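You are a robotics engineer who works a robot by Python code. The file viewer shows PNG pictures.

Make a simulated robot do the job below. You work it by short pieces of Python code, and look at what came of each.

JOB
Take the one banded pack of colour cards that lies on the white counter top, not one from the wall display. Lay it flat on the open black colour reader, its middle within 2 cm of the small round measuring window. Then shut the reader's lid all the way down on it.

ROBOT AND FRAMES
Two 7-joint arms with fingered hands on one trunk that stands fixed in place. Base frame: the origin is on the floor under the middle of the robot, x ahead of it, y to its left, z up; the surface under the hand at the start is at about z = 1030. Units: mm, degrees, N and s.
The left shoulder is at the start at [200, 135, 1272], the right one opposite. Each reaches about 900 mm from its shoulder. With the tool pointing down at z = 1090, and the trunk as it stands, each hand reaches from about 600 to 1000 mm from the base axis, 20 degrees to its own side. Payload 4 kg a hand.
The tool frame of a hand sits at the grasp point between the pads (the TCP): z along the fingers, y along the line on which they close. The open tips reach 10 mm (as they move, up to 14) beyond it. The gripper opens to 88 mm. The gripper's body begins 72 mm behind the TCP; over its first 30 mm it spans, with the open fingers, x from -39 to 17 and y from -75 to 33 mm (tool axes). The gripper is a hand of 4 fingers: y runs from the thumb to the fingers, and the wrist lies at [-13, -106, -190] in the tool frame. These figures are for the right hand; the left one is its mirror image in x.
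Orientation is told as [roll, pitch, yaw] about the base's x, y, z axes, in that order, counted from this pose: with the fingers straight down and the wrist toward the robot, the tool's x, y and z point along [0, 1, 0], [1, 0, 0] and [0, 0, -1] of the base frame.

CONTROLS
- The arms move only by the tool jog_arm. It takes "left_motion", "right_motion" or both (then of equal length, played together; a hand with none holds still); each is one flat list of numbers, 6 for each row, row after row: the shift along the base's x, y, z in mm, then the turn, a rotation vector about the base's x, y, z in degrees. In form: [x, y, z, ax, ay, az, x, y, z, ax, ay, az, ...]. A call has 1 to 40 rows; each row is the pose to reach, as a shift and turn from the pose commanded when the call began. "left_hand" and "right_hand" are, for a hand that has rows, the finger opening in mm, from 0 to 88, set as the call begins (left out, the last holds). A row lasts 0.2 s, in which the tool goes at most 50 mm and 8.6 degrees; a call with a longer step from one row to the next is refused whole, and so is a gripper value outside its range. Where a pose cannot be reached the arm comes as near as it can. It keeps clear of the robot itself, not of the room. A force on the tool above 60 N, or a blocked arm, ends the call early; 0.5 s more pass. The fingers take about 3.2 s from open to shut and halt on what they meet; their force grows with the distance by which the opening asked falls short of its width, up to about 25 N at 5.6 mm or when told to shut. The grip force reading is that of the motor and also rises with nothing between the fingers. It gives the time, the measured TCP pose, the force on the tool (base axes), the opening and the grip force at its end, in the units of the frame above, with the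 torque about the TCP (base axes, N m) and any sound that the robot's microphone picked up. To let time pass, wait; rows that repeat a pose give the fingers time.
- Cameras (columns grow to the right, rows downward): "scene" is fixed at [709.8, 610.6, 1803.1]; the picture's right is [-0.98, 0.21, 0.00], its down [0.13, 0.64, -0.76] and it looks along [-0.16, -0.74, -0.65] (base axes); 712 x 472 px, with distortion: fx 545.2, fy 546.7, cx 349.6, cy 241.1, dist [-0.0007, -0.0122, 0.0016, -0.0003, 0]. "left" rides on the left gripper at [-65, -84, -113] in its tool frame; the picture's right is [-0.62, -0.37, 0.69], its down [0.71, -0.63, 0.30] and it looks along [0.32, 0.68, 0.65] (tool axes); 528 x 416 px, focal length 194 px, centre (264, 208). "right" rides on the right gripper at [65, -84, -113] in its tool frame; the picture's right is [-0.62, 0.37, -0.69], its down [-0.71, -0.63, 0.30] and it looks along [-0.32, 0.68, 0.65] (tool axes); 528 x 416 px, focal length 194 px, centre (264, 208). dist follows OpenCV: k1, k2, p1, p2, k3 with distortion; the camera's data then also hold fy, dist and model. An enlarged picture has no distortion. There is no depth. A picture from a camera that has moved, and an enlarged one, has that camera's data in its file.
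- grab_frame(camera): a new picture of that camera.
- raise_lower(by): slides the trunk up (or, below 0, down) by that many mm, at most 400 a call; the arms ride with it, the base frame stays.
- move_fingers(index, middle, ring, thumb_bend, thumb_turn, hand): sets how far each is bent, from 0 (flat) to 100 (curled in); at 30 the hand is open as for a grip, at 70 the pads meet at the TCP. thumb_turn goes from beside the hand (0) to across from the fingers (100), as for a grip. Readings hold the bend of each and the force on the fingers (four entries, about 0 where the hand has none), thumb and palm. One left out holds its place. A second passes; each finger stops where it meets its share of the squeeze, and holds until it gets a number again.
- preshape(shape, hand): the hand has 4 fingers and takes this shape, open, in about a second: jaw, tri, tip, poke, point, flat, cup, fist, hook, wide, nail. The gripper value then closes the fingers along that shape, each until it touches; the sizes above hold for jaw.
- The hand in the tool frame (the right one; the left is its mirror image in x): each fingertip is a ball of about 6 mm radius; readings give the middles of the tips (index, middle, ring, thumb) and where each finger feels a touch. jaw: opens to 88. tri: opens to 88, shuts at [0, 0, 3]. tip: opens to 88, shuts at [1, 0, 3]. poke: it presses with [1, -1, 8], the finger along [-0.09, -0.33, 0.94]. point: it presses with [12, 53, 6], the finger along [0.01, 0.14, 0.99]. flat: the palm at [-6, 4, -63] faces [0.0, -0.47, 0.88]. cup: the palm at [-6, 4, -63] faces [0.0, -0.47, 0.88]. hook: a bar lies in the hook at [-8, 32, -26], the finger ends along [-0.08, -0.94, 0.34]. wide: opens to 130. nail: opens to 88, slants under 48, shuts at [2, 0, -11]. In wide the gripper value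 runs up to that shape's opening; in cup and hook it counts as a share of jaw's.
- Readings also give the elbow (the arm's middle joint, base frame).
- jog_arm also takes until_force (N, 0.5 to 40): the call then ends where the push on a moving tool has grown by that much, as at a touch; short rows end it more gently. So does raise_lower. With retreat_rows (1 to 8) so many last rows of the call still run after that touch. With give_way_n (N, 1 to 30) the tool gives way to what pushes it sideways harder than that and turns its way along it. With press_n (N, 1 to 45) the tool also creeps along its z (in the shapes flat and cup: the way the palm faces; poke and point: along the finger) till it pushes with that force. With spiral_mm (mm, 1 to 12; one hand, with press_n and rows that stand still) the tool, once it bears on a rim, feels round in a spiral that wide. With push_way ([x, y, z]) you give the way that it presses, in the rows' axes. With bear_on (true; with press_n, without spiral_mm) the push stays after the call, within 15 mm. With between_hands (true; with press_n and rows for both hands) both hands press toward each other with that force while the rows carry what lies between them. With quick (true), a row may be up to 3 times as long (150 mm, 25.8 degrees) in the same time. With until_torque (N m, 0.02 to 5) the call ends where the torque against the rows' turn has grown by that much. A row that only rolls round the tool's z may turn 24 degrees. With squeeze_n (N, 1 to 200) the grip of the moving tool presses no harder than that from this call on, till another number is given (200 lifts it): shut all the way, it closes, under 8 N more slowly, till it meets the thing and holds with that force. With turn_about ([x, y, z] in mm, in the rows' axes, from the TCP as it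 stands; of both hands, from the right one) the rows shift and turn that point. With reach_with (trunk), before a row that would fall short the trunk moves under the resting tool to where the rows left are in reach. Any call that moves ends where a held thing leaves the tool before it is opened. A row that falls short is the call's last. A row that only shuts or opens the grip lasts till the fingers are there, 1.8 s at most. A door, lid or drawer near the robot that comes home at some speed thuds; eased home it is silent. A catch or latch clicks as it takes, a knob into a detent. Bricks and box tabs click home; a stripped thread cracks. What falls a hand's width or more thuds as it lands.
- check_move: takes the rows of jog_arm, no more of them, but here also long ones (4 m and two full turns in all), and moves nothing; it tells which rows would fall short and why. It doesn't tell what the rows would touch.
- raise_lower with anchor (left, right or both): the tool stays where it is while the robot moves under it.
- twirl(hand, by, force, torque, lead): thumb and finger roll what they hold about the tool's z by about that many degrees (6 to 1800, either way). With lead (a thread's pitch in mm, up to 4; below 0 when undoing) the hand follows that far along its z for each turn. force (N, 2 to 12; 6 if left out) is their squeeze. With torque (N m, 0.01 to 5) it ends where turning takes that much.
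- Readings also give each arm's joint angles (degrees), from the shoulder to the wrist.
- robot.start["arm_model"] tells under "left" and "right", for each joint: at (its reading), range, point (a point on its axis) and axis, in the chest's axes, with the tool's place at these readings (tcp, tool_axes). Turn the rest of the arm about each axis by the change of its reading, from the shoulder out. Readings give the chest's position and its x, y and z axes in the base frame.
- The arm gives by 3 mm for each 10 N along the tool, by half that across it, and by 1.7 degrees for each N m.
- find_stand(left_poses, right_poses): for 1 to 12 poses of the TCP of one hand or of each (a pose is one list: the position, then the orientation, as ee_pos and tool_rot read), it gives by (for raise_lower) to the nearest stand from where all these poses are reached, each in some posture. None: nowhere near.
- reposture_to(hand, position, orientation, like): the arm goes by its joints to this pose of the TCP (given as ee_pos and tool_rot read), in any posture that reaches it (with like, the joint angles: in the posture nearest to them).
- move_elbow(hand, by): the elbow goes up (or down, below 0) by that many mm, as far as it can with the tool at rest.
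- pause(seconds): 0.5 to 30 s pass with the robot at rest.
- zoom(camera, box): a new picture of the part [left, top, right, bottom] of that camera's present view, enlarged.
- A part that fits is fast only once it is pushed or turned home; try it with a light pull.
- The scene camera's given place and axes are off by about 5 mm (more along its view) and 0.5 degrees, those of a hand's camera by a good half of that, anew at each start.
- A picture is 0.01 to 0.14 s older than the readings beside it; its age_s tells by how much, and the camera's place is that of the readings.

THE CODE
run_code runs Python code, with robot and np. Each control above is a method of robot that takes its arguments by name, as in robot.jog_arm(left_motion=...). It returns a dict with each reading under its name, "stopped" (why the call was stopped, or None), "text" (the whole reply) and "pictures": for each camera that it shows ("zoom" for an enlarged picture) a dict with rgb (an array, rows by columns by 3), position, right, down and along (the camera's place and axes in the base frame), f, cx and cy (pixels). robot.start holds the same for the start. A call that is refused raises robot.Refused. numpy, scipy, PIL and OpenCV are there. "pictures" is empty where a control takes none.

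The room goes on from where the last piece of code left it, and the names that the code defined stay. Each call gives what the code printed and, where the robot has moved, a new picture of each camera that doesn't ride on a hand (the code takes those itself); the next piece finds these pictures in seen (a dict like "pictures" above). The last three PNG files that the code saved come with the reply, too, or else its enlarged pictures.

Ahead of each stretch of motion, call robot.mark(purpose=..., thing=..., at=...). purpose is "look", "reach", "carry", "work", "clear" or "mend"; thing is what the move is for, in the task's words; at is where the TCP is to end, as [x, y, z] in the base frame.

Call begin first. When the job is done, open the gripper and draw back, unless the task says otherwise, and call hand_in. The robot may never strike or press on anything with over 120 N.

Request:
begin()

```text
The code runs in /workdir/runs/start0.
t: 0.0
left_ee_pos: [554.0, 217.9, 1394.7]
left_tool_rot: [0.0, 0.0, 0.0]
left_force: [-0.4, -0.9, 0.2]
left_ft_torque: [0.0, -0.02, 0.01]
left_finger_gap: 87.5
left_finger_force: 0.0
left_shape: jaw
left_bend: [30.0, 30.0, 30.0, 30.0, 97.0]
left_finger forces: [0.0, 0.0, 0.1, 0.1, 0.0, 0.1]
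left_fingertips: [[-5.5, 49.1, 1.7], [9.1, 49.7, 3.5], [22.8, 49.8, -0.8], [0.1, -49.4, 0.6]]
left_joint angles: [2.3, -15.1, -15.0, 119.1, 10.6, 40.5, -24.0]
left_elbow: [141.1, 138.7, 1629.2]
right_ee_pos: [605.1, -260.9, 1440.8]
right_tool_rot: [0.1, 0.0, 0.0]
right_force: [-0.1, 0.3, -0.5]
right_ft_torque: [0.01, 0.0, 0.03]
right_finger_gap: 87.4
right_finger_force: 0.1
right_shape: jaw
right_bend: [30.0, 30.0, 30.0, 30.0, 97.0]
right_finger forces: [0.1, 0.0, 0.0, 0.0, 0.1, 0.1]
right_fingertips: [[5.6, 49.0, 2.4], [-8.5, 50.4, 3.2], [-23.4, 49.9, 0.0], [0.7, -49.9, 1.0]]
right_joint angles: [15.5, -4.9, -8.7, 101.8, 17.9, 50.1, -31.9]
right_elbow: [206.0, -143.6, 1633.7]
trunk travel left (down, up): [-727.0, 43.0]
chest position: [201.7, -0.3, 1271.0]
chest axes: [[1.0, -0.0002, -0.0011], [0.0002, 1.0, 0.0], [0.0011, 0.0, 1.0]]
at 0 s; pictures: scene
```

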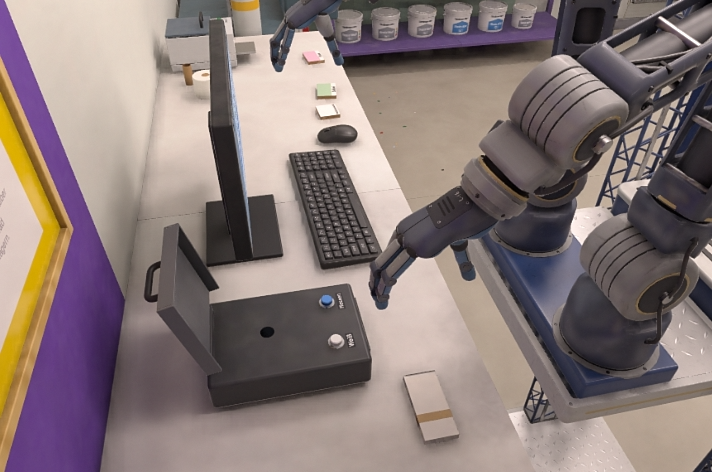

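```python
from PIL import Image
import json
print({k:(v if k not in('pictures','text') else None) for k,v in robot.start.items()})
def save(p,name,scale=1):
    im=Image.fromarray(np.asarray(p['rgb']).astype(np.uint8))
    if scale!=1: im=im.resize((int(im.width*scale),int(im.height*scale)),Image.LANCZOS)
    im.save(name)
sc=robot.start['pictures']['scene']
print({k:v for k,v in sc.items() if k!='rgb'})
l=robot.grab_frame(camera='left')['pictures']['left']; r=robot.grab_frame(camera='right')['pictures']['right']
print({k:v for k,v in l.items() if k!='rgb'})
save(sc,'s.png',2);save(l,'l.png',2);save(r,'r.png',2)
```

```text
{'stopped': None, 'text': None, 't': 0.0, 'left_ee_pos': [554.0, 217.9, 1394.7], 'left_tool_rot': [0.0, 0.0, 0.0], 'left_force': [-0.4, -0.9, 0.2], 'left_ft_torque': [0.0, -0.02, 0.01], 'left_finger_gap': 87.5, 'left_finger_force': 0.0, 'left_shape': 'jaw', 'left_bend': [30.0, 30.0, 30.0, 30.0, 97.0], 'left_finger forces': [0.0, 0.0, 0.1, 0.1, 0.0, 0.1], 'left_fingertips': [[-5.5, 49.1, 1.7], [9.1, 49.7, 3.5], [22.8, 49.8, -0.8], [0.1, -49.4, 0.6]], 'left_joint angles': [2.3, -15.1, -15.0, 119.1, 10.6, 40.5, -24.0], 'left_elbow': [141.1, 138.7, 1629.2], 'right_ee_pos': [605.1, -260.9, 1440.8], 'right_tool_rot': [0.1, 0.0, 0.0], 'right_force': [-0.1, 0.3, -0.5], 'right_ft_torque': [0.01, 0.0, 0.03], 'right_finger_gap': 87.4, 'right_finger_force': 0.1, 'right_shape': 'jaw', 'right_bend': [30.0, 30.0, 30.0, 30.0, 97.0], 'right_finger forces': [0.1, 0.0, 0.0, 0.0, 0.1, 0.1], 'right_fingertips': [[5.6, 49.0, 2.4], [-8.5, 50.4, 3.2], [-23.4, 49.9, 0.0], [0.7, -49.9, 1.0]], 'right_joint angles': [15.5, -4.9, -8.7, 101.8, 17.9, 50.1, -31.9], 'right_elbow': [206.0, -143.6, 1633.7], 'trunk travel left (down, up)': [-727.0, 43.0], 'chest position': [201.7, -0.3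, 1271.0], 'chest axes': [[1.0, -0.0002, -0.0011], [0.0002, 1.0, 0.0], [0.0011, 0.0, 1.0]], 'pictures': None, 'arm_model': {'left': {'at': [2.26, -15.08, -15.04, 119.13, 10.63, 40.48, -23.98], 'range': [[-124.0, 124.0], [-84.0, 118.0], [-147.0, 147.0], [2.0, 147.0], [-164.0, 164.0], [-115.0, 115.0], [-172.0, 172.0]], 'point': [[-1.2, 135.0, -149.5], [-1.3, 135.0, 0.5], [-29.6, 133.9, 104.9], [-61.3, 142.3, 357.7], [42.1, 174.3, 367.9], [244.6, 231.6, 313.7], [286.8, 231.5, 257.9]], 'axis': [[-0.0011, 0.0, 1.0], [-0.0395, 0.9992, -0.0001], [0.261, 0.0103, -0.9653], [-0.2884, 0.9551, -0.0678], [-0.9318, -0.2637, 0.2495], [-0.3241, 0.9138, -0.2449], [-0.6027, 0.0001, 0.798]], 'slides': [False, False, False, False, False, False, False], 'tcp': [350.7, 218.9, 124.0], 'tool_axes': [[0.0002, 1.0, 0.0], [1.0, -0.0002, 0.0011], [0.0011, 0.0, -1.0]]}, 'right': {'at': [15.47, -4.93, -8.74, 101.8, 17.9, 50.08, -31.86], 'range': [[-124.0, 124.0], [-84.0, 118.0], [-147.0, 147.0], [2.0, 147.0], [-164.0, 164.0], [-115.0, 115.0], [-172.0, 172.0]], 'point': [[-1.2, -135.0, -149.5], [-1.3, -135.0, 0.5], [-10.4, -132.5, 108.2], [2.0, -141.8, 362.7], [98.6, -185.5, 387.2], [295.6, -273.6, 361.3], [337.7, -273.6, 305.4]], 'axis': [[0.0011, 0.0, -1.0], [0.2667, 0.9638, 0.0003], [-0.084, 0.023, 0.9962], [0.4095, 0.9122, 0.0135], [0.9064, -0.4051, -0.1195], [0.4215, 0.8493, 0.318], [0.6026, -0.0003, -0.798]], 'slides': [False, False, False, False, False, False, False], 'tcp': [401.7, -261.0, 171.6], 'tool_axes': [[0.0003, 1.0, -0.0001], [1.0, -0.0003, 0.001], [0.001, -0.0001, -1.0]]}}}
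{'position': array([ 709.8,  610.6, 1803.1]), 'right': array([-0.9787,  0.2053,  0.    ]), 'down': array([ 0.1338,  0.6378, -0.7585]), 'along': array([-0.1557, -0.7423, -0.6517]), 'f': 545.2, 'cx': 349.6, 'cy': 241.1, 'fy': 546.7, 'dist': array([-0.0007, -0.0122,  0.0016, -0.0003,  0.    ]), 'model': 'radial', 'age_s': 0.104}
{'position': array([ 469.7,  154.9, 1504.9]), 'right': array([-0.369 , -0.6206, -0.6918]), 'down': array([-0.6311,  0.7138, -0.3036]), 'along': array([ 0.6823,  0.3246, -0.6551]), 'f': 193.6, 'cx': 264.0, 'cy': 208.0, 'age_s': 0.091}
at 0 s; pictures: s.png, l.png, r.png
```

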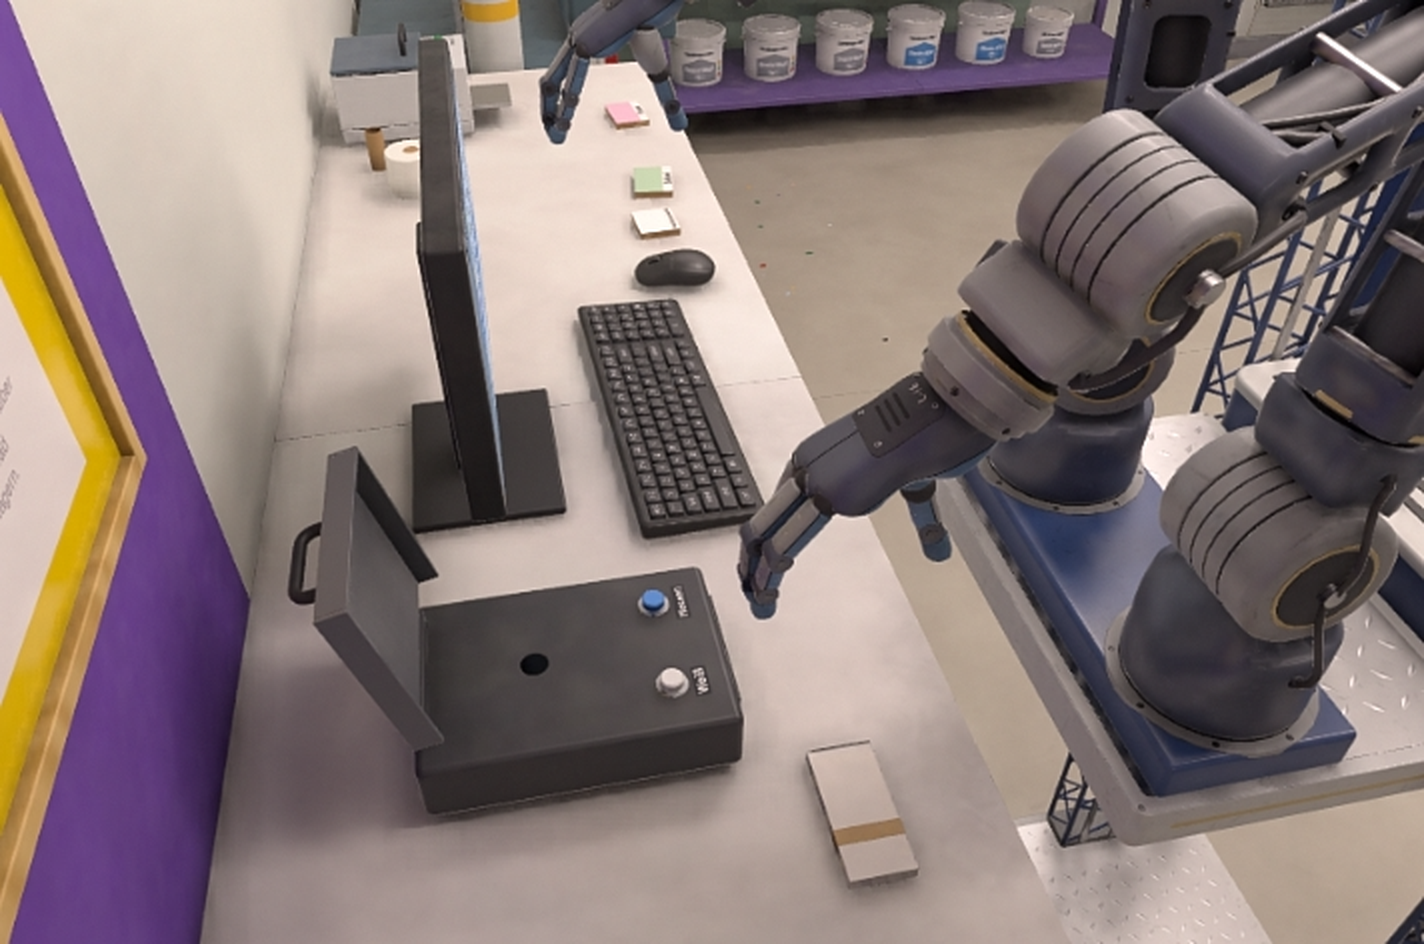

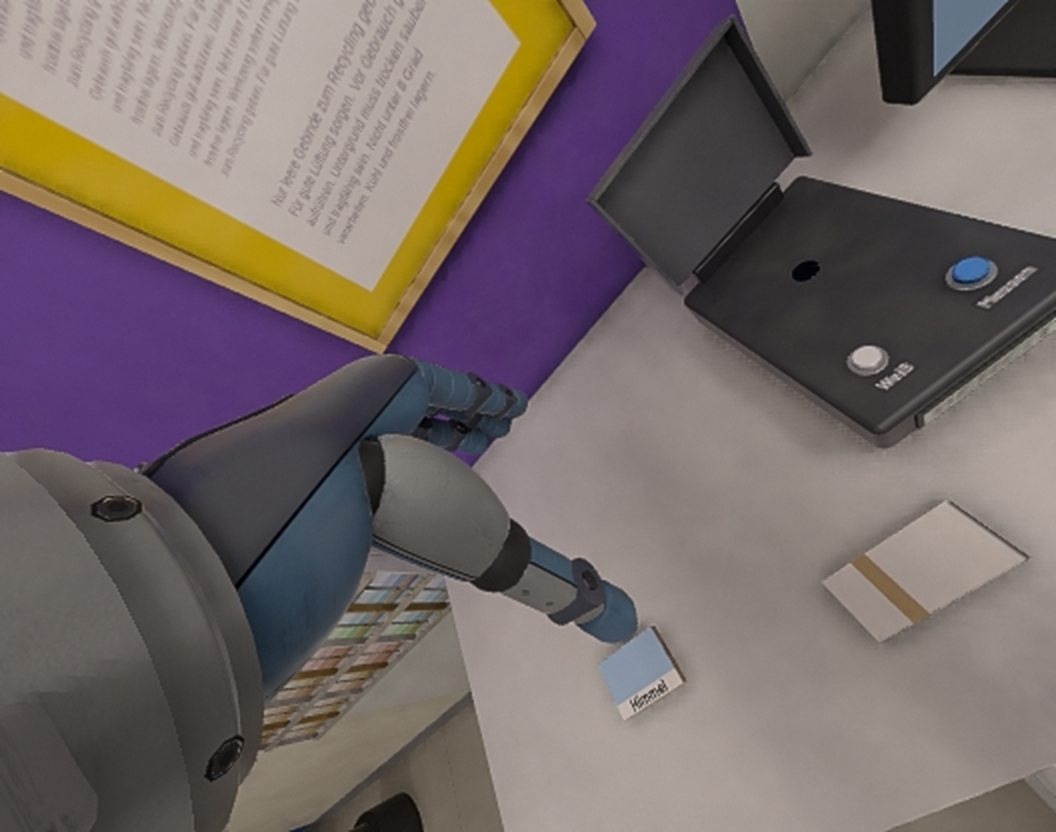

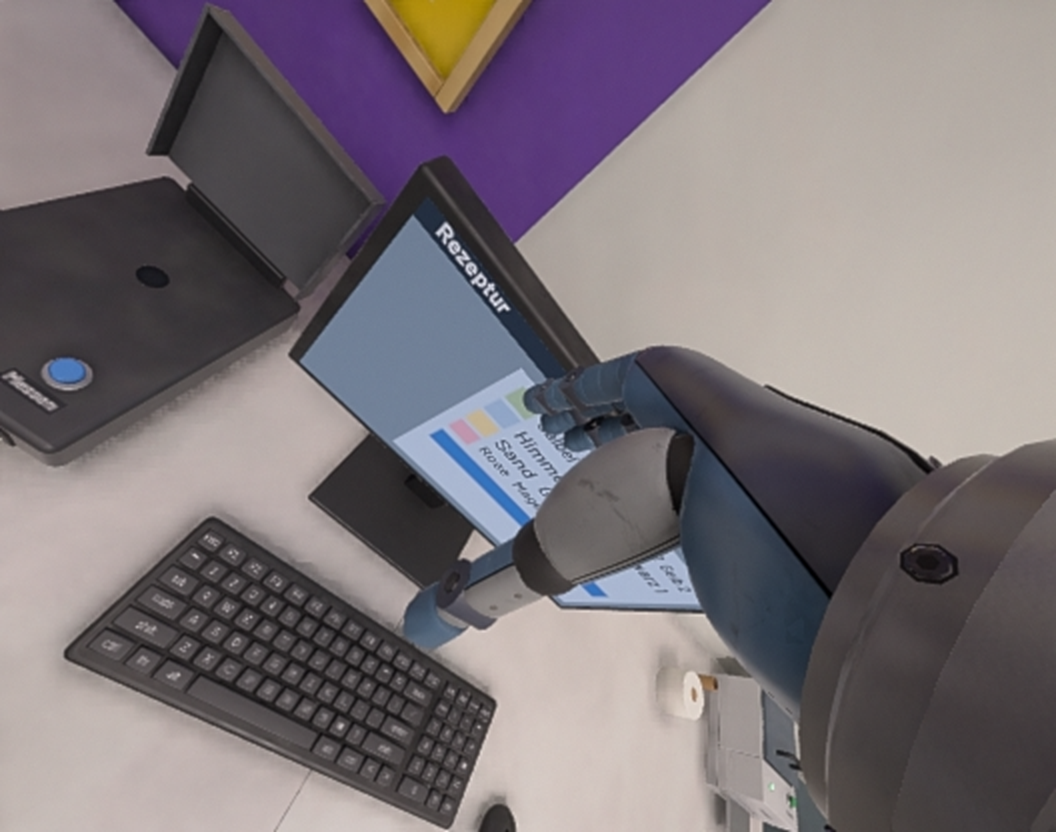

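```python
def zoom(cam,box,name=None):
    p=robot.zoom(camera=cam,box=box)['pictures']['zoom']
    if name: save(p,name)
    return p
z1=zoom('scene',[380,355,490,455],'z1.png')
z2=zoom('scene',[135,210,385,420],'z2.png')
z3=zoom('left',[400,235,525,335],'z3.png')
for z in (z1,z2,z3): print(z['rgb'].shape,{k:v for k,v in z.items() if k!='rgb'})
```

```text
(475, 712, 3) {'position': array([ 709.8,  610.6, 1803.1]), 'right': array([-0.9787,  0.2053,  0.    ]), 'down': array([ 0.1338,  0.6378, -0.7585]), 'along': array([-0.1557, -0.7423, -0.6517]), 'f': 2597.8, 'cx': -50.9, 'cy': -540.6, 'age_s': 0.104}
(475, 712, 3) {'position': array([ 709.8,  610.6, 1803.1]), 'right': array([-0.9787,  0.2053,  0.    ]), 'down': array([ 0.1338,  0.6378, -0.7585]), 'along': array([-0.1557, -0.7423, -0.6517]), 'f': 1236.2, 'cx': 559.1, 'cy': 70.6, 'age_s': 0.104}
(416, 528, 3) {'position': array([ 469.7,  154.9, 1504.9]), 'right': array([-0.369 , -0.6206, -0.6918]), 'down': array([-0.6311,  0.7138, -0.3036]), 'along': array([ 0.6823,  0.3246, -0.6551]), 'f': 805.4, 'cx': -561.8, 'cy': -112.3, 'age_s': 0.091}
at 0 s; pictures: z1.png, z2.png, z3.png
```

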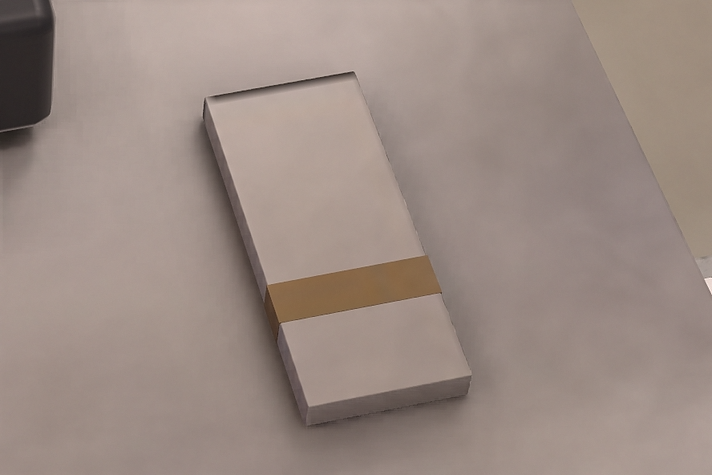

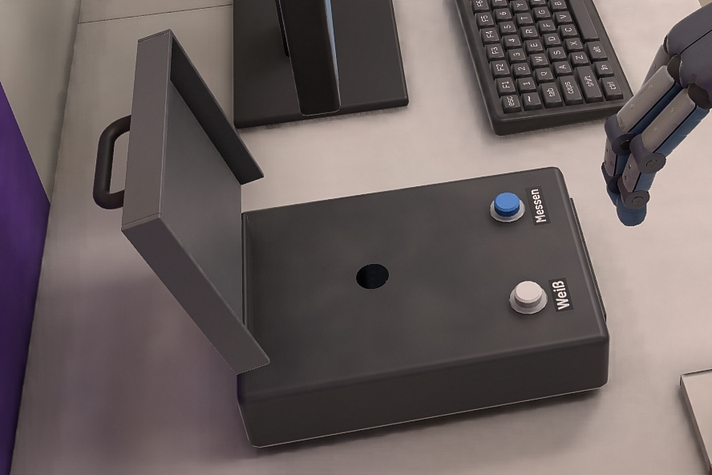

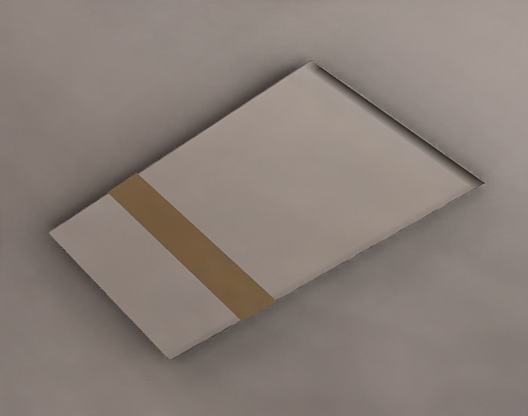

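```python
import cv2
def ray(p,u,v):
    if 'dist' in p and p.get('dist') is not None:
        K=np.array([[p['f'],0,p['cx']],[0,p.get('fy',p['f']),p['cy']],[0,0,1]])
        x,y=cv2.undistortPoints(np.array([[[u,v]]],float),K,np.array(p['dist'],float))[0,0]
    else:
        x=(u-p['cx'])/p['f'];y=(v-p['cy'])/p.get('fy',p['f'])
    d=x*np.array(p['right'])+y*np.array(p['down'])+np.array(p['along'])
    return np.array(p['position'],float),d/np.linalg.norm(d)
def tri(*obs):
    A=np.zeros((3,3));b=np.zeros(3);R=[ray(*o) for o in obs]
    for o,d in R:
        M=np.eye(3)-np.outer(d,d);A+=M;b+=M@o
    X=np.linalg.solve(A,b)
    return X.round(1),[round(float(np.linalg.norm(np.cross(X-o,d))),1) for o,d in R]
def onz(p,u,v,z):
    o,d=ray(p,u,v);return (o+d*(z-o[2])/d[2]).round(1)
def proj(p,X):
    d=np.array(X,float)-p['position'];z=d@p['along']
    return np.array([p['cx']+p['f']*(d@p['right'])/z,p['cy']+p.get('fy',p['f'])*(d@p['down'])/z])
for a,b in [((205,97),(311,61)),((354,71),(485,183)),((471,375),(170,359)),((308,407),(49,233)),((267,286),(137,173)),((428,256),(275,299)),((442,292),(240,320)),((281,323),(108,193))]:
    print(tri((z1,*a),(z3,*b)))
z4=zoom('left',[280,0,528,230],'z4.png')
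z5=zoom('right',[0,0,230,240],'z5.png')
z6=zoom('scene',[135,215,240,385],'z6.png')
for z in (z4,z5,z6): print(z['rgb'].shape,{k:v for k,v in z.items() if k!='rgb'})
save(z4,'z4.png',2);save(z5,'z5.png',2);save(z6,'z6.png',2)
```

```text
(array([ 513.2,   95.6, 1043. ]), [3.0, 3.0])
(array([ 458.9,   95.3, 1042. ]), [3.3, 3.3])
(array([ 459.4,  213.3, 1039.3]), [3.5, 3.5])
(array([ 513.6,  213.3, 1039.9]), [3.3, 3.3])
(array([ 513.9,  169.9, 1041.1]), [3.4, 3.4])
(array([ 459.1,  170.2, 1041. ]), [4.0, 4.0])
(array([ 459.1,  184.3, 1041.4]), [3.7, 3.7])
(array([ 513.6,  183.9, 1041.3]), [3.5, 3.5])
(416, 528, 3) {'position': array([ 469.7,  154.9, 1504.9]), 'right': array([-0.369 , -0.6206, -0.6918]), 'down': array([-0.6311,  0.7138, -0.3036]), 'along': array([ 0.6823,  0.3246, -0.6551]), 'f': 350.2, 'cx': 50.5, 'cy': 376.2, 'age_s': 0.091}
(416, 528, 3) {'position': array([ 519.6, -197. , 1553.2]), 'right': array([ 0.3702, -0.6203,  0.6915]), 'down': array([-0.6312, -0.7141, -0.3026]), 'along': array([ 0.6815, -0.3246, -0.6559]), 'f': 335.6, 'cx': 457.6, 'cy': 360.5, 'age_s': 0.105}
(475, 712, 3) {'position': array([ 709.8,  610.6, 1803.1]), 'right': array([-0.9787,  0.2053,  0.    ]), 'down': array([ 0.1338,  0.6378, -0.7585]), 'along': array([-0.1557, -0.7423, -0.6517]), 'f': 1527.2, 'cx': 809.8, 'cy': 73.1, 'age_s': 0.104}
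at 0 s; pictures: z4.png, z5.png, z6.png
```

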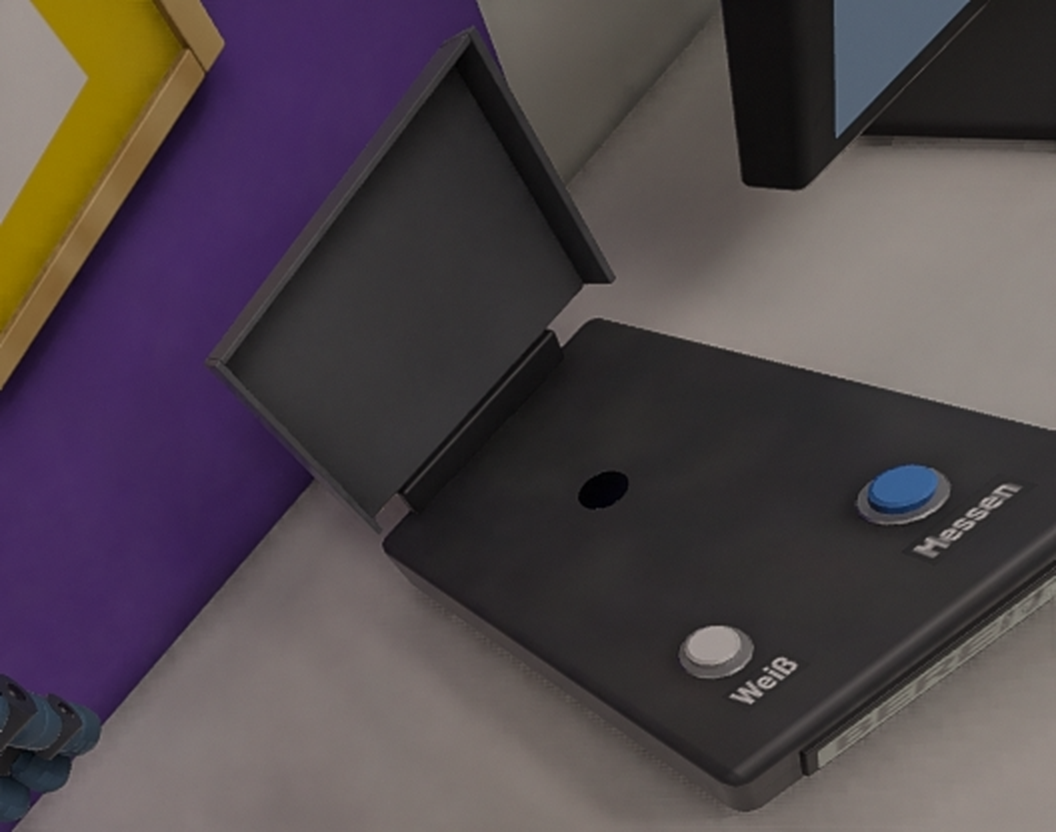

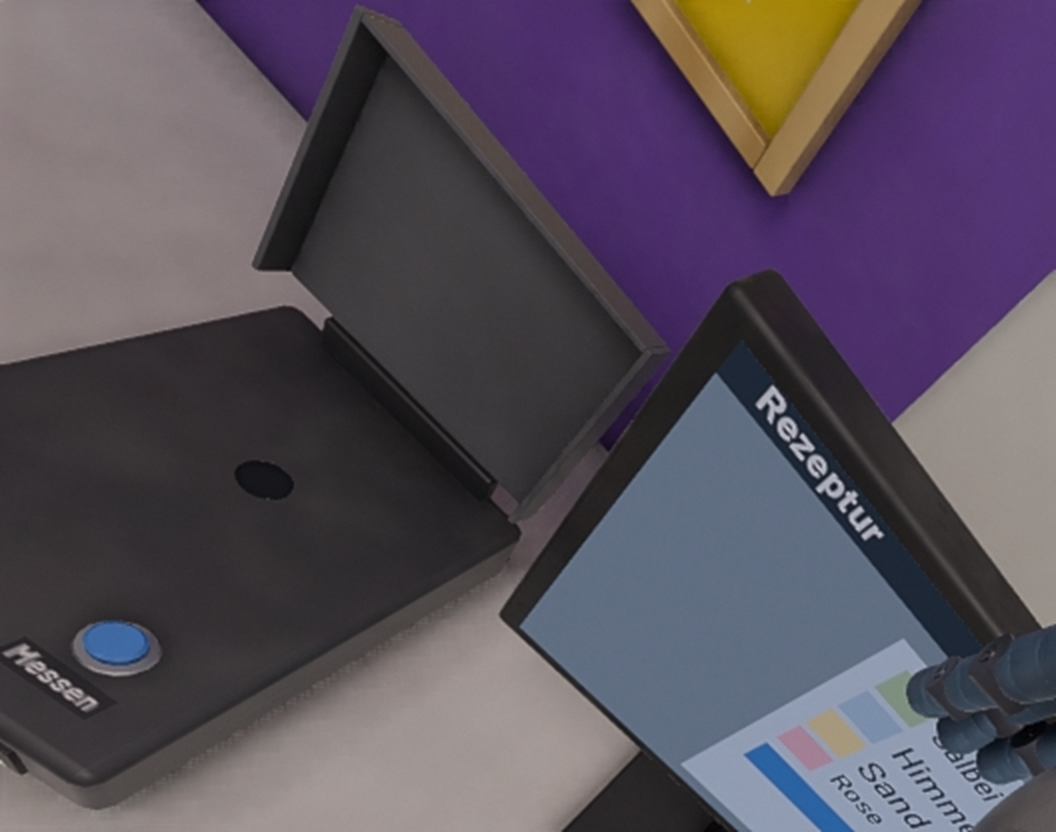

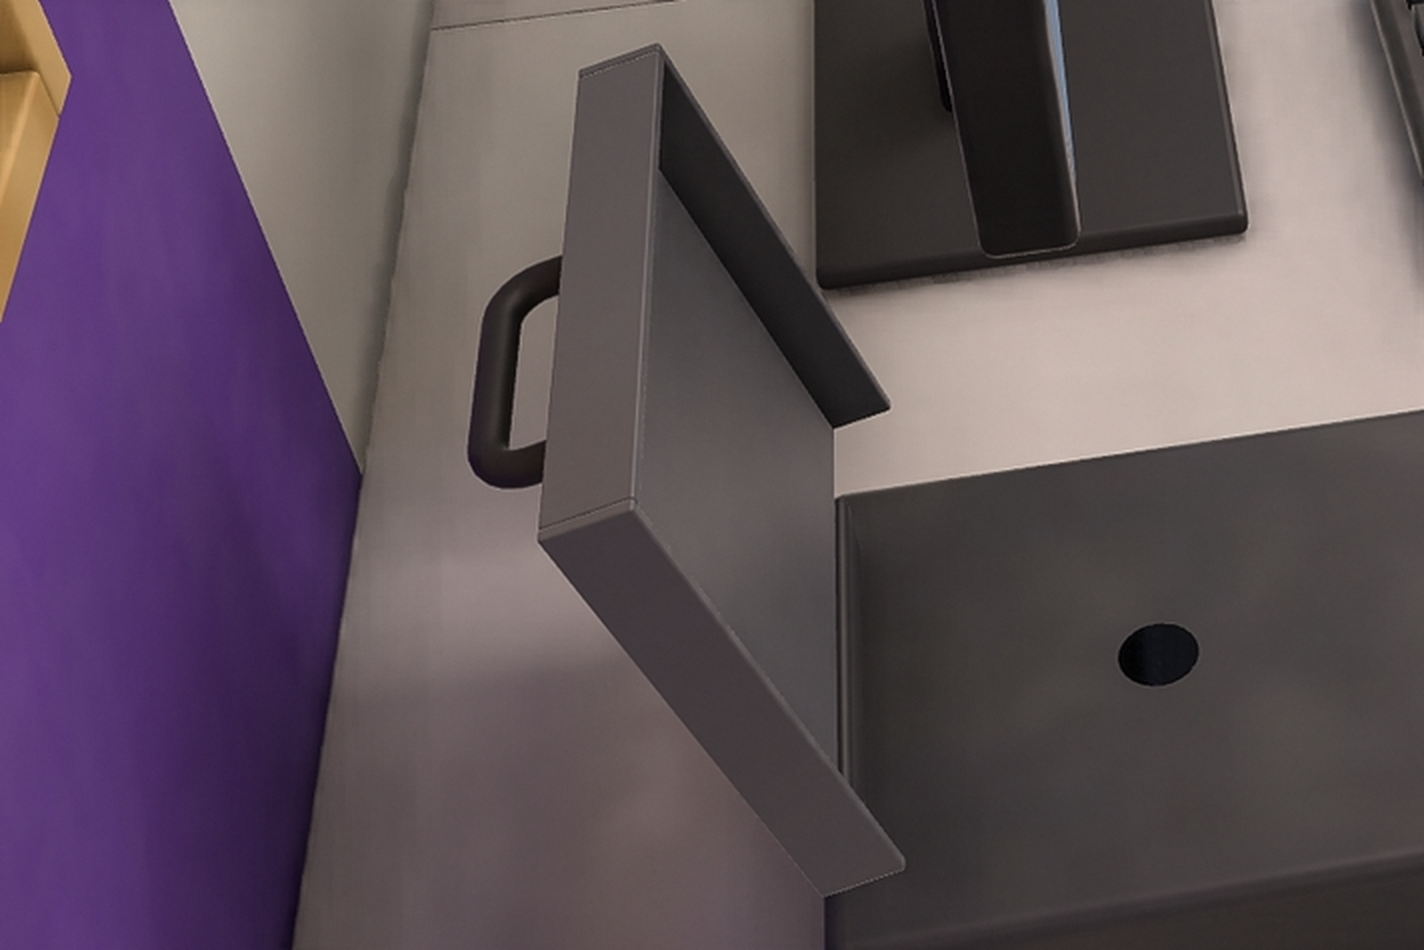

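```python
from scipy.optimize import least_squares
from scipy.spatial.transform import Rotation as Rot
h=lambda u,v:(u/2,v/2)
pts={
'win':[('L',z4,*h(603,489)),('R',z5,*h(264,479)),('S',z6,*h(1158,654))],
'lidTL':[('L',z4,*h(209,361)),('R',z5,*h(359,8)),('S',z6,*h(634,505))],
'lidTR':[('L',z4,*h(471,28)),('R',z5,*h(655,350)),('S',z6,*h(659,45))],
'lidBL':[('L',z4,*h(377,530)),('R',z5,*h(254,266)),('S',z6,*h(905,866))],
'lidBR':[('L',z4,*h(615,280)),('R',z5,*h(514,521)),('S',z6,*h(890,406))],
'blue':[('L',z4,*h(902,486)),('R',z5,*h(116,642)),('S',z2,507,201)],
'white':[('L',z4,*h(714,644)),('S',z2,528,292)],
'hingeL':[('L',z4,*h(401,491)),('R',z5,*h(329,319))],
'hingeR':[('L',z4,*h(550,331)),('R',z5,*h(493,482))],
'innerBR':[('L',z4,*h(584,284)),('S',z6,*h(834,428))],
}
for i,(a,b) in enumerate([((205,97),(311,61)),((354,71),(485,183)),((471,375),(170,359)),((308,407),(49,233)),((267,286),(137,173)),((428,256),(275,299)),((442,292),(240,320)),((281,323),(108,193))]):
    pts['p%d'%i]=[('S',z1,*a),('L',z3,*b)]
def corr(p,c):
    q=dict(p);R=Rot.from_rotvec(np.radians(c[3:]))
    q['position']=np.array(p['position'])+c[:3]
    for k in('right','down','along'): q[k]=R.apply(p[k])
    return q
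def bundle(pts,cams):
    names=list(pts);cn=list(cams)
    X0=np.array([tri(*[o[1:] for o in pts[n]])[0] for n in names])
    def res(x):
        C=dict(zip(cn,x[:6*len(cn)].reshape(-1,6)));X=x[6*len(cn):].reshape(-1,3);r=[]
        for n,P in zip(names,X):
            for c,p,u,v in pts[n]: r+=list((proj(corr(p,C[c]),P)-[u,v])/1.0)
        for c in cn: r+=list(C[c][:3]/cams[c][0])+list(C[c][3:]/cams[c][1])
        return np.array(r)
    s=least_squares(res,np.r_[np.zeros(6*len(cn)),X0.ravel()])
    C=dict(zip(cn,s.x[:6*len(cn)].reshape(-1,6)));X=dict(zip(names,s.x[6*len(cn):].reshape(-1,3)))
    print('cost',s.cost)
    return C,X
C,X=bundle(pts,{'S':(5,.5),'L':(3,.3),'R':(3,.3)})
np.set_printoptions(suppress=True,precision=1)
for k in C: print(k,C[k].round(2).tolist())
for k in X: print(k,X[k])
Z1=corr(z1,C['S']);Z2=corr(z2,C['S']);Z6=corr(z6,C['S'])
def ony(p,u,v,y):
    o,d=ray(p,u,v);return (o+d*(y-o[1])/d[1]).round(1)
print('pack bottom',ony(Z1,308,425,X['p3'][1]),ony(Z1,467,393,X['p2'][1]))
yl=X['lidTL'][1];yr=X['lidTR'][1]
print('lid outer',ony(Z6,*h(539,540),yl),ony(Z6,*h(824,896),yl),ony(Z6,*h(580,73),yr))
print('base',onz(Z2,252,447,1030),onz(Z2,607,386,1030))
SC=corr(sc,C['S'])
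print('wall',onz(SC,124,300,1030),onz(SC,101,470,1030),'edge',onz(SC,508,412,1030),onz(SC,400,188,1030))
```

```text
cost 15.763208969158395
S [3.78, -0.3, -1.57, -0.18, -0.0, 0.11]
L [-1.65, -0.09, 1.94, -0.09, 0.04, 0.22]
R [0.29, 0.2, -1.38, 0.11, -0.14, -0.17]
win [ 727.4    2.6 1097.9]
lidTL [ 839.    90.2 1279.4]
lidTR [ 838.9  -84.8 1278.8]
lidBL [ 799.5   90.3 1131.4]
lidBR [ 799.2  -85.5 1129.9]
blue [ 618.9  -42.6 1107.3]
white [ 619.7   45.7 1104.4]
hingeL [ 815.7   60.5 1122.9]
hingeR [ 816.9  -56.4 1120.9]
innerBR [ 816.5  -82.1 1127. ]
p0 [ 514.7   92.3 1040. ]
p1 [ 460.    92.1 1039.6]
p2 [ 460.4  211.1 1038.3]
p3 [ 514.9  211.2 1038.4]
p4 [ 515.2  167.6 1039.2]
p5 [ 460.2  167.9 1039.8]
p6 [ 460.1  182.  1040.3]
p7 [ 514.9  181.7 1039.6]
pack bottom [ 514.   211.2 1027.1] [ 460.4  211.1 1027.3]
lid outer [ 861.7   90.2 1272.6] [ 821.7   90.2 1124. ] [ 861.   -84.8 1272.7]
base [ 826.9   83.2 1030. ] [ 568.7   84.6 1030. ]
wall [ 993.5 -192.7 1030. ] [ 991.   154.3 1030. ] edge [ 368.   186.5 1030. ] [ 368.1 -445.8 1030. ]
at 0 s; pictures: none, as the robot has not moved
```

```python
Z4=corr(z4,C['L']);Z5=corr(z5,C['R'])
print('monitor bottom-left front',tri((Z4,*h(806,188)),(Z5,*h(502,614)),(Z6,*h(1078,243))))
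print('monitor top-left front',tri((Z5,*h(728,285)),(SC,*h(465,252))))
for w in (25,30,35,40): print(w,ony(Z6,*h(487,472),2.6+w),ony(Z6,*h(504,287),2.6-w))
print(robot.find_stand(left_poses=[[487.5,148,1044,0,0,0],[727,0,1114,0,0,0]])['text'])
P0=np.array(robot.start['left_ee_pos'])
def rowsto(P0,*T):
    out=[]
    for t in T: out+=list(np.array(t[:3])-P0)+list(t[3:] if len(t)>3 else [0,0,0])
    return [float(a) for a in out]
print(robot.check_move(left_motion=rowsto(P0,[500,160,1200],[487.5,148,1100],[487.5,148,1044],[500,140,1160],[727,0,1160],[727,0,1114]))['text'])
```

```text
monitor bottom-left front (array([ 736.9, -129.7, 1146.9]), [1.1, 1.5, 0.5])
monitor top-left front (array([ 736.3, -128.9, 1409.9]), [0.1, 0.1])
25 [ 886.3   27.6 1236. ] [ 881.4  -22.4 1253.4]
30 [ 884.8   32.6 1240.8] [ 882.8  -27.4 1249.1]
35 [ 883.3   37.6 1245.7] [ 884.1  -32.4 1244.7]
40 [ 881.8   42.6 1250.5] [ 885.4  -37.4 1240.4]
by: -300.0
left hand would fall short: row 1, 2, 3, 4, 5 (row 1: joint 4 at its end (1 is at the shoulder); short by 50.0 mm and 0.0 degrees; another posture of the arm reaches the last pose; with reach_with the robot looks for a place from which the rows are in reach)
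left fingertips at the last pose, as now bent (base frame): [[774.0, -4.0, 1112.0], [775.0, 10.0, 1111.0], [775.0, 24.0, 1114.0], [675.0, 1.0, 1113.0]]
at 0 s; pictures: scene
```

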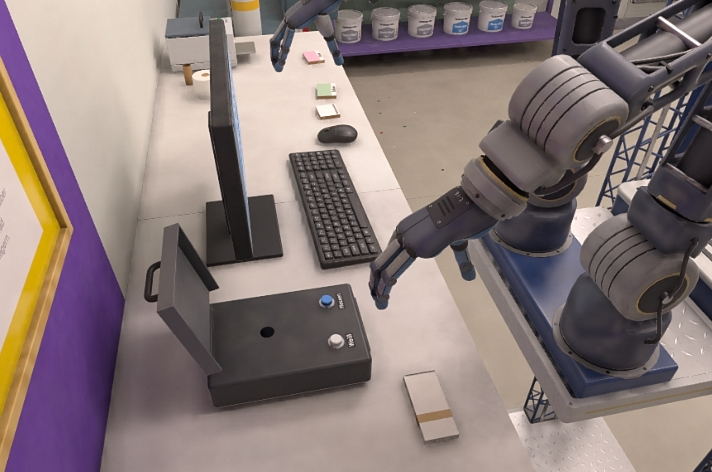

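```python
za=zoom('scene',[255,0,365,80],'za.png')
zb=zoom('scene',[355,160,535,320],'zb.png')
zc=zoom('scene',[440,200,712,472],'zc.png')
for z in (950,1000,1050,1100):
    print(z,onz(SC,570,421,z),onz(SC,472,245,z), onz(SC,612,345,z))
am=robot.start['arm_model']['left']
def fk(q,chest):
    R=np.eye(3);t=np.zeros(3);P=[]
    for i in range(7):
        p=np.array(am['point'][i]);a=np.array(am['axis'][i]);a=a/np.linalg.norm(a)
        Ri=Rot.from_rotvec(a*np.radians(q[i]-am['at'][i])).as_matrix()
        P.append(R@p+t+chest)
        t=t+R@(p-Ri@p);R=R@Ri
    return R@np.array(am['tcp'])+t+chest,R@np.array(am['tool_axes']).T,np.array(P)
R0=np.array([[0,1,0],[1,0,0],[0,0,-1.]]).T
lo,hi=np.array(am['range']).T
def ik(pos,R,chest,q0):
    def f(q):
        p,Rq,_=fk(q,chest)
        return np.r_[p-pos,200*Rot.from_matrix(Rq@R.T).as_rotvec(),0.01*(q-q0)]
    s=least_squares(f,np.clip(q0,lo+1.1,hi-1.1),bounds=(lo+1,hi-1))
    return s.x,np.linalg.norm(s.fun[:6])
Rphi=lambda phi:Rot.from_euler('y',-phi,degrees=True).as_matrix()@R0
ch=np.array([201.7,-.3,1271.]);q0=np.array(am['at'])
for dz in(-240,-260,-280,-300,-320):
    q,e=ik(np.array([487.5,148,1044]),R0,ch+[0,0,dz],q0);print(dz,q,round(e,1),fk(q,ch+[0,0,dz])[2][3])
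for dz in(0,40):
  for phi in(0,-10,-15,-20,-25):
    q,e=ik(np.array([883,0,1245]),Rphi(phi),ch+[0,0,dz],q0);print(dz,phi,q,round(e,1))
```

```text
950 [234. 181. 950.] [ 228.3 -292.9  950. ] [ 69.3  46.  950. ]
1000 [ 262.2  206.2 1000. ] [ 256.8 -239.9 1000. ] [ 107.1   79.1 1000. ]
1050 [ 290.3  231.4 1050. ] [ 285.3 -186.8 1050. ] [ 144.9  112.3 1050. ]
1100 [ 318.5  256.6 1100. ] [ 313.8 -133.8 1100. ] [ 182.8  145.4 1100. ]
-240 [  4.8 -22.6  -2.4 145.9  10.2  20.2 -15.8] 0.0 [  96.2  127.5 1378.4]
-260 [  5.7 -24.3  -1.7 143.1   9.1  24.8 -14.5] 0.0 [  85.9  124.4 1355. ]
-280 [  6.2 -25.7  -1.3 140.2   8.2  29.1 -13.5] 0.0 [  77.8  122.2 1332.2]
-300 [  6.6 -26.8  -1.  137.1   7.5  33.2 -12.6] 0.0 [  71.6  120.6 1309.8]
-320 [  6.8 -27.5  -0.8 133.9   7.   37.2 -11.8] 0.0 [  67.2  119.5 1288.1]
0 0 [-21.8  44.9 -18.9  65.7  10.   34.6   6.2] 0.0
0 -10 [-17.7  51.5 -15.7  49.6   9.2  53.5   6.9] 0.0
0 -15 [-15.6  56.7 -14.8  38.    9.6  64.5   7.3] 0.0
0 -20 [-12.3  68.3 -15.2  12.9  11.6  82.3   8.9] 1.2
0 -25 [-12.8  68.8 -23.3  12.5  20.5  84.9   7.9] 13.8
40 0 [-22.3  47.2 -19.3  69.2  12.1  29.2   5. ] 0.0
40 -10 [-18.2  52.7 -15.9  54.5  10.1  47.5   6.3] 0.0
40 -15 [-16.4  57.  -14.8  44.7  10.   57.7   6.8] 0.0
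40 -20 [-14.2  63.6 -14.1  30.2  10.4  70.2   7.6] 0.0
40 -25 [-12.3  71.9 -18.9  12.5  16.3  82.9   8.4] 7.1
at 0 s; pictures: za.png, zb.png, zc.png
```

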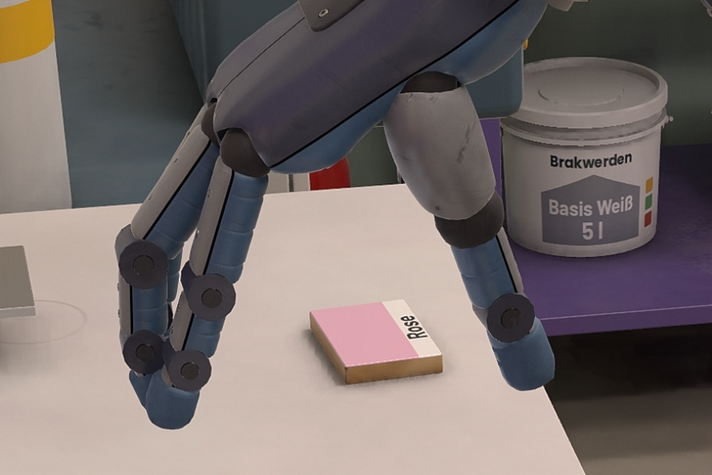

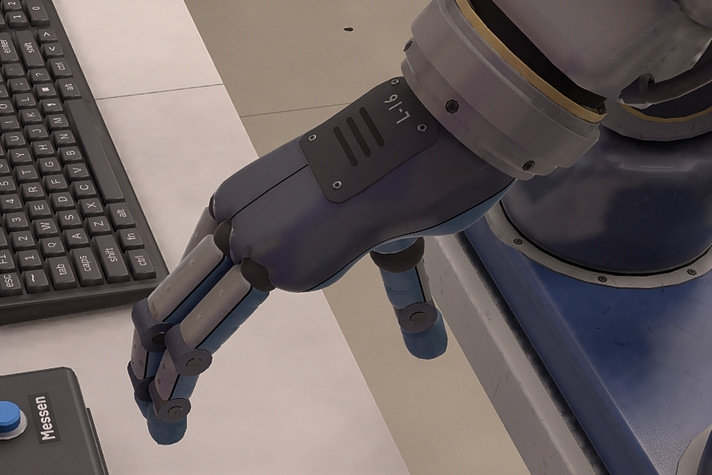

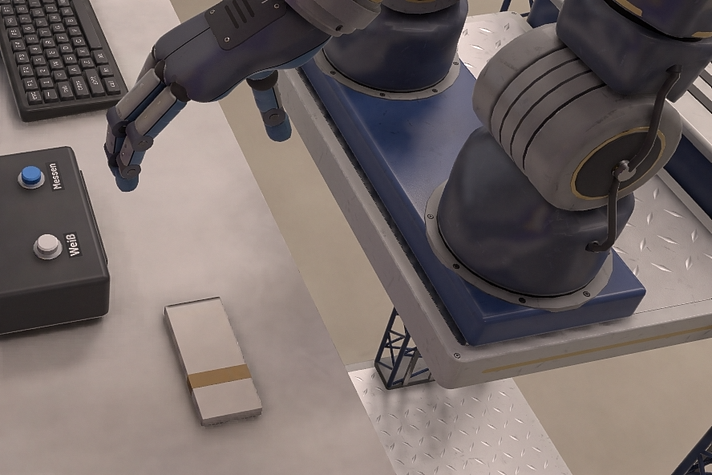

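```python
def show(r):
    for k in ('stopped','t','left_ee_pos','left_tool_rot','left_force','left_ft_torque','left_finger_gap','left_finger_force','left_finger forces','left_fingertips','left_joint angles','chest position','right_ee_pos'):
        print(k,r.get(k))
    for k in r:
        if k not in robot.start: print('*',k,r[k])
robot.mark(purpose='reach',thing='banded pack of colour cards',at=[487.5,148,1045])
r=robot.raise_lower(by=-270);show(r)
l1=robot.grab_frame(camera='left')['pictures']['left'];save(l1,'l1.png',2)
for i in range(4): print(proj(l1,X['p%d'%i])*2)
```

```text
stopped None
t 3.8
left_ee_pos [553.8, 218.8, 1124.6]
left_tool_rot [0.0, 0.0, 0.0]
left_force [0.7, 0.2, 0.3]
left_ft_torque [-0.01, -0.02, 0.0]
left_finger_gap 87.5
left_finger_force 0.1
left_finger forces [0.1, 0.0, 0.0, 0.0, 0.1, 0.1]
left_fingertips [[-5.5, 49.1, 1.7], [9.1, 49.7, 3.5], [22.8, 49.8, -0.8], [0.1, -49.4, 0.6]]
left_joint angles [2.0, -15.1, -15.2, 118.9, 10.5, 40.6, -23.8]
chest position [200.8, -0.5, 1001.2]
right_ee_pos [603.8, -261.6, 1173.0]
[970.7 382.5]
[1212.2  502.1]
[818.4 711.7]
[713.9 575.4]
at 4 s; pictures: scene, l1.png
```

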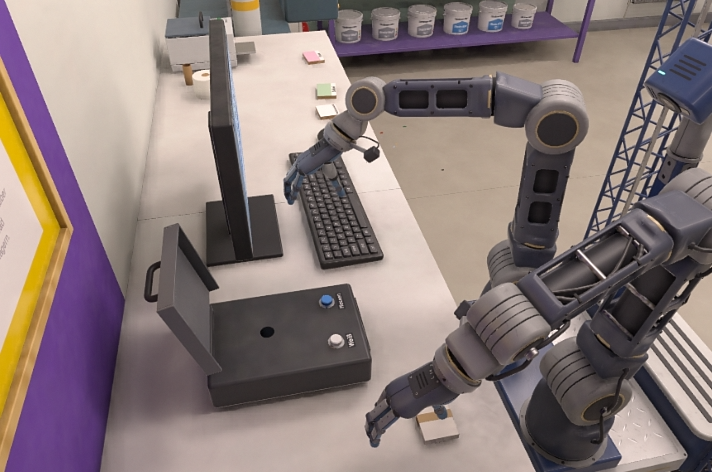

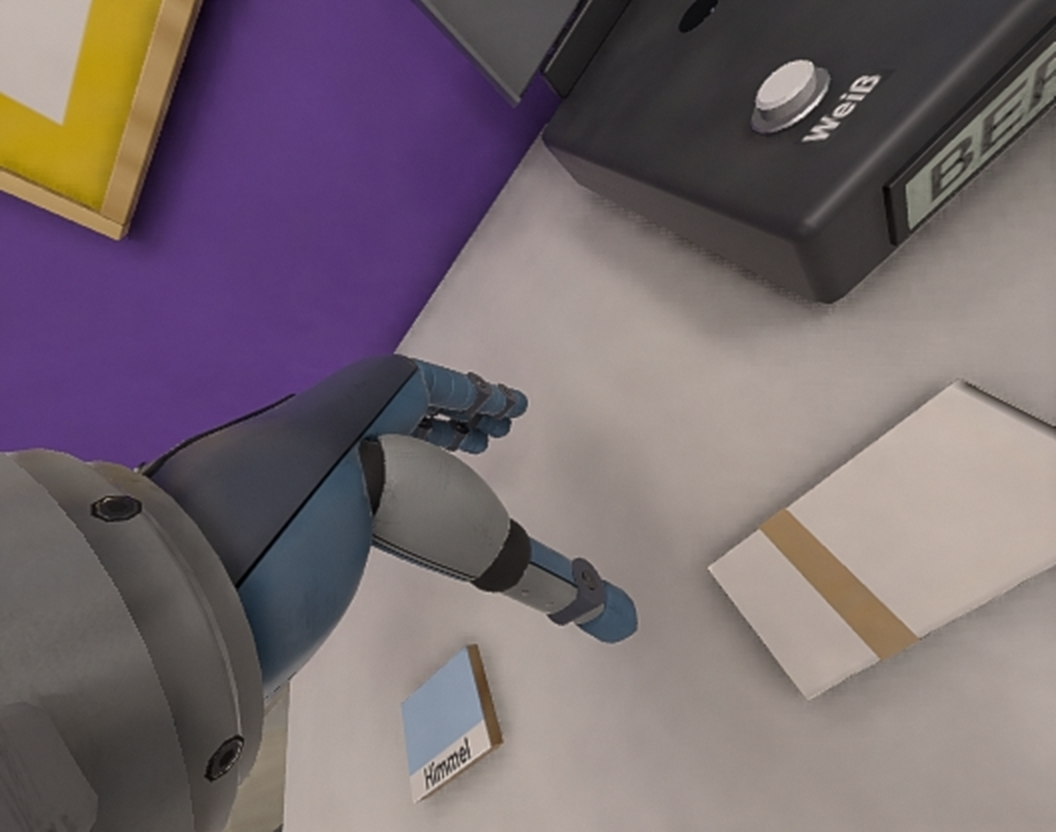

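```python
for n,uv in {'p0':(960,379),'p3':(708,568),'p2':(810,699),'p4':(786,508),'p5':(920,638),'p6':(880,659),'p7':(759,529),'white':(785,84),'lidBL':(516,106)}.items():
    pts[n].append(('L',l1,*h(*uv)))
C,X=bundle(pts,{'S':(5,.5),'L':(3,.3),'R':(3,.3)})
for k in C: print(k,C[k].round(2).tolist())
for k in X: print(k,X[k])
def tips(r):
    R=Rot.from_euler('xyz',r['left_tool_rot'],degrees=True).as_matrix()@R0
    return np.array(r['left_ee_pos'])+np.array(r['left_fingertips'])@R.T
for t in tips(r): print(t,proj(l1,t)*2,proj(corr(l1,C['L']),t)*2)
zd=zoom('scene',[350,380,470,460])
from PIL import ImageDraw
def overlay(p,P,name,scale=2,c=None,rad=3):
    im=Image.fromarray(np.asarray(p['rgb']).astype(np.uint8));im=im.resize((im.width*scale,im.height*scale),Image.LANCZOS)
    d=ImageDraw.Draw(im);q=corr(p,c) if c is not None else p
    for x in P:
        u,v=proj(q,x)*scale;d.ellipse([u-rad,v-rad,u+rad,v+rad],outline=(255,0,0))
    im.save(name)
overlay(zd,list(tips(r))+[X['p2'],X['p3']],'zd.png',c=C['S'])
```

```text
cost 19.998429163894045
S [3.85, 0.24, -1.47, -0.27, -0.22, 0.05]
L [-2.62, -0.03, 1.19, -0.12, -0.4, 0.2]
R [1.23, -0.06, -0.66, 0.13, -0.27, -0.19]
win [ 729.5    2.4 1099.3]
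lidTL [ 840.5   89.9 1281. ]
lidTR [ 840.2  -85.2 1280.5]
lidBL [ 801.5   90.2 1132.8]
lidBR [ 801.1  -85.8 1131.7]
blue [ 620.9  -42.7 1108.2]
white [ 621.7   45.6 1105.8]
hingeL [ 817.6   60.2 1124.7]
hingeR [ 818.7  -56.7 1122.8]
innerBR [ 818.4  -82.4 1128.8]
p0 [ 517.1   92.2 1040.3]
p1 [ 462.5   92.1 1039.9]
p2 [ 463.   210.9 1038.1]
p3 [ 517.5  211.  1038.7]
p4 [ 517.8  167.4 1039.4]
p5 [ 462.8  167.7 1039.7]
p6 [ 462.8  181.8 1040.3]
p7 [ 517.4  181.5 1039.8]
[ 602.9  213.3 1122.9] [513.8 402.6] [515.5 401.1]
[ 603.5  227.9 1121.1] [497.9 424.7] [499.8 422.9]
[ 603.6  241.6 1125.4] [474.9 441.6] [477.  439.5]
[ 504.4  218.9 1124. ] [611.4 611.8] [610.  605.5]
at 4 s; pictures: zd.png
```

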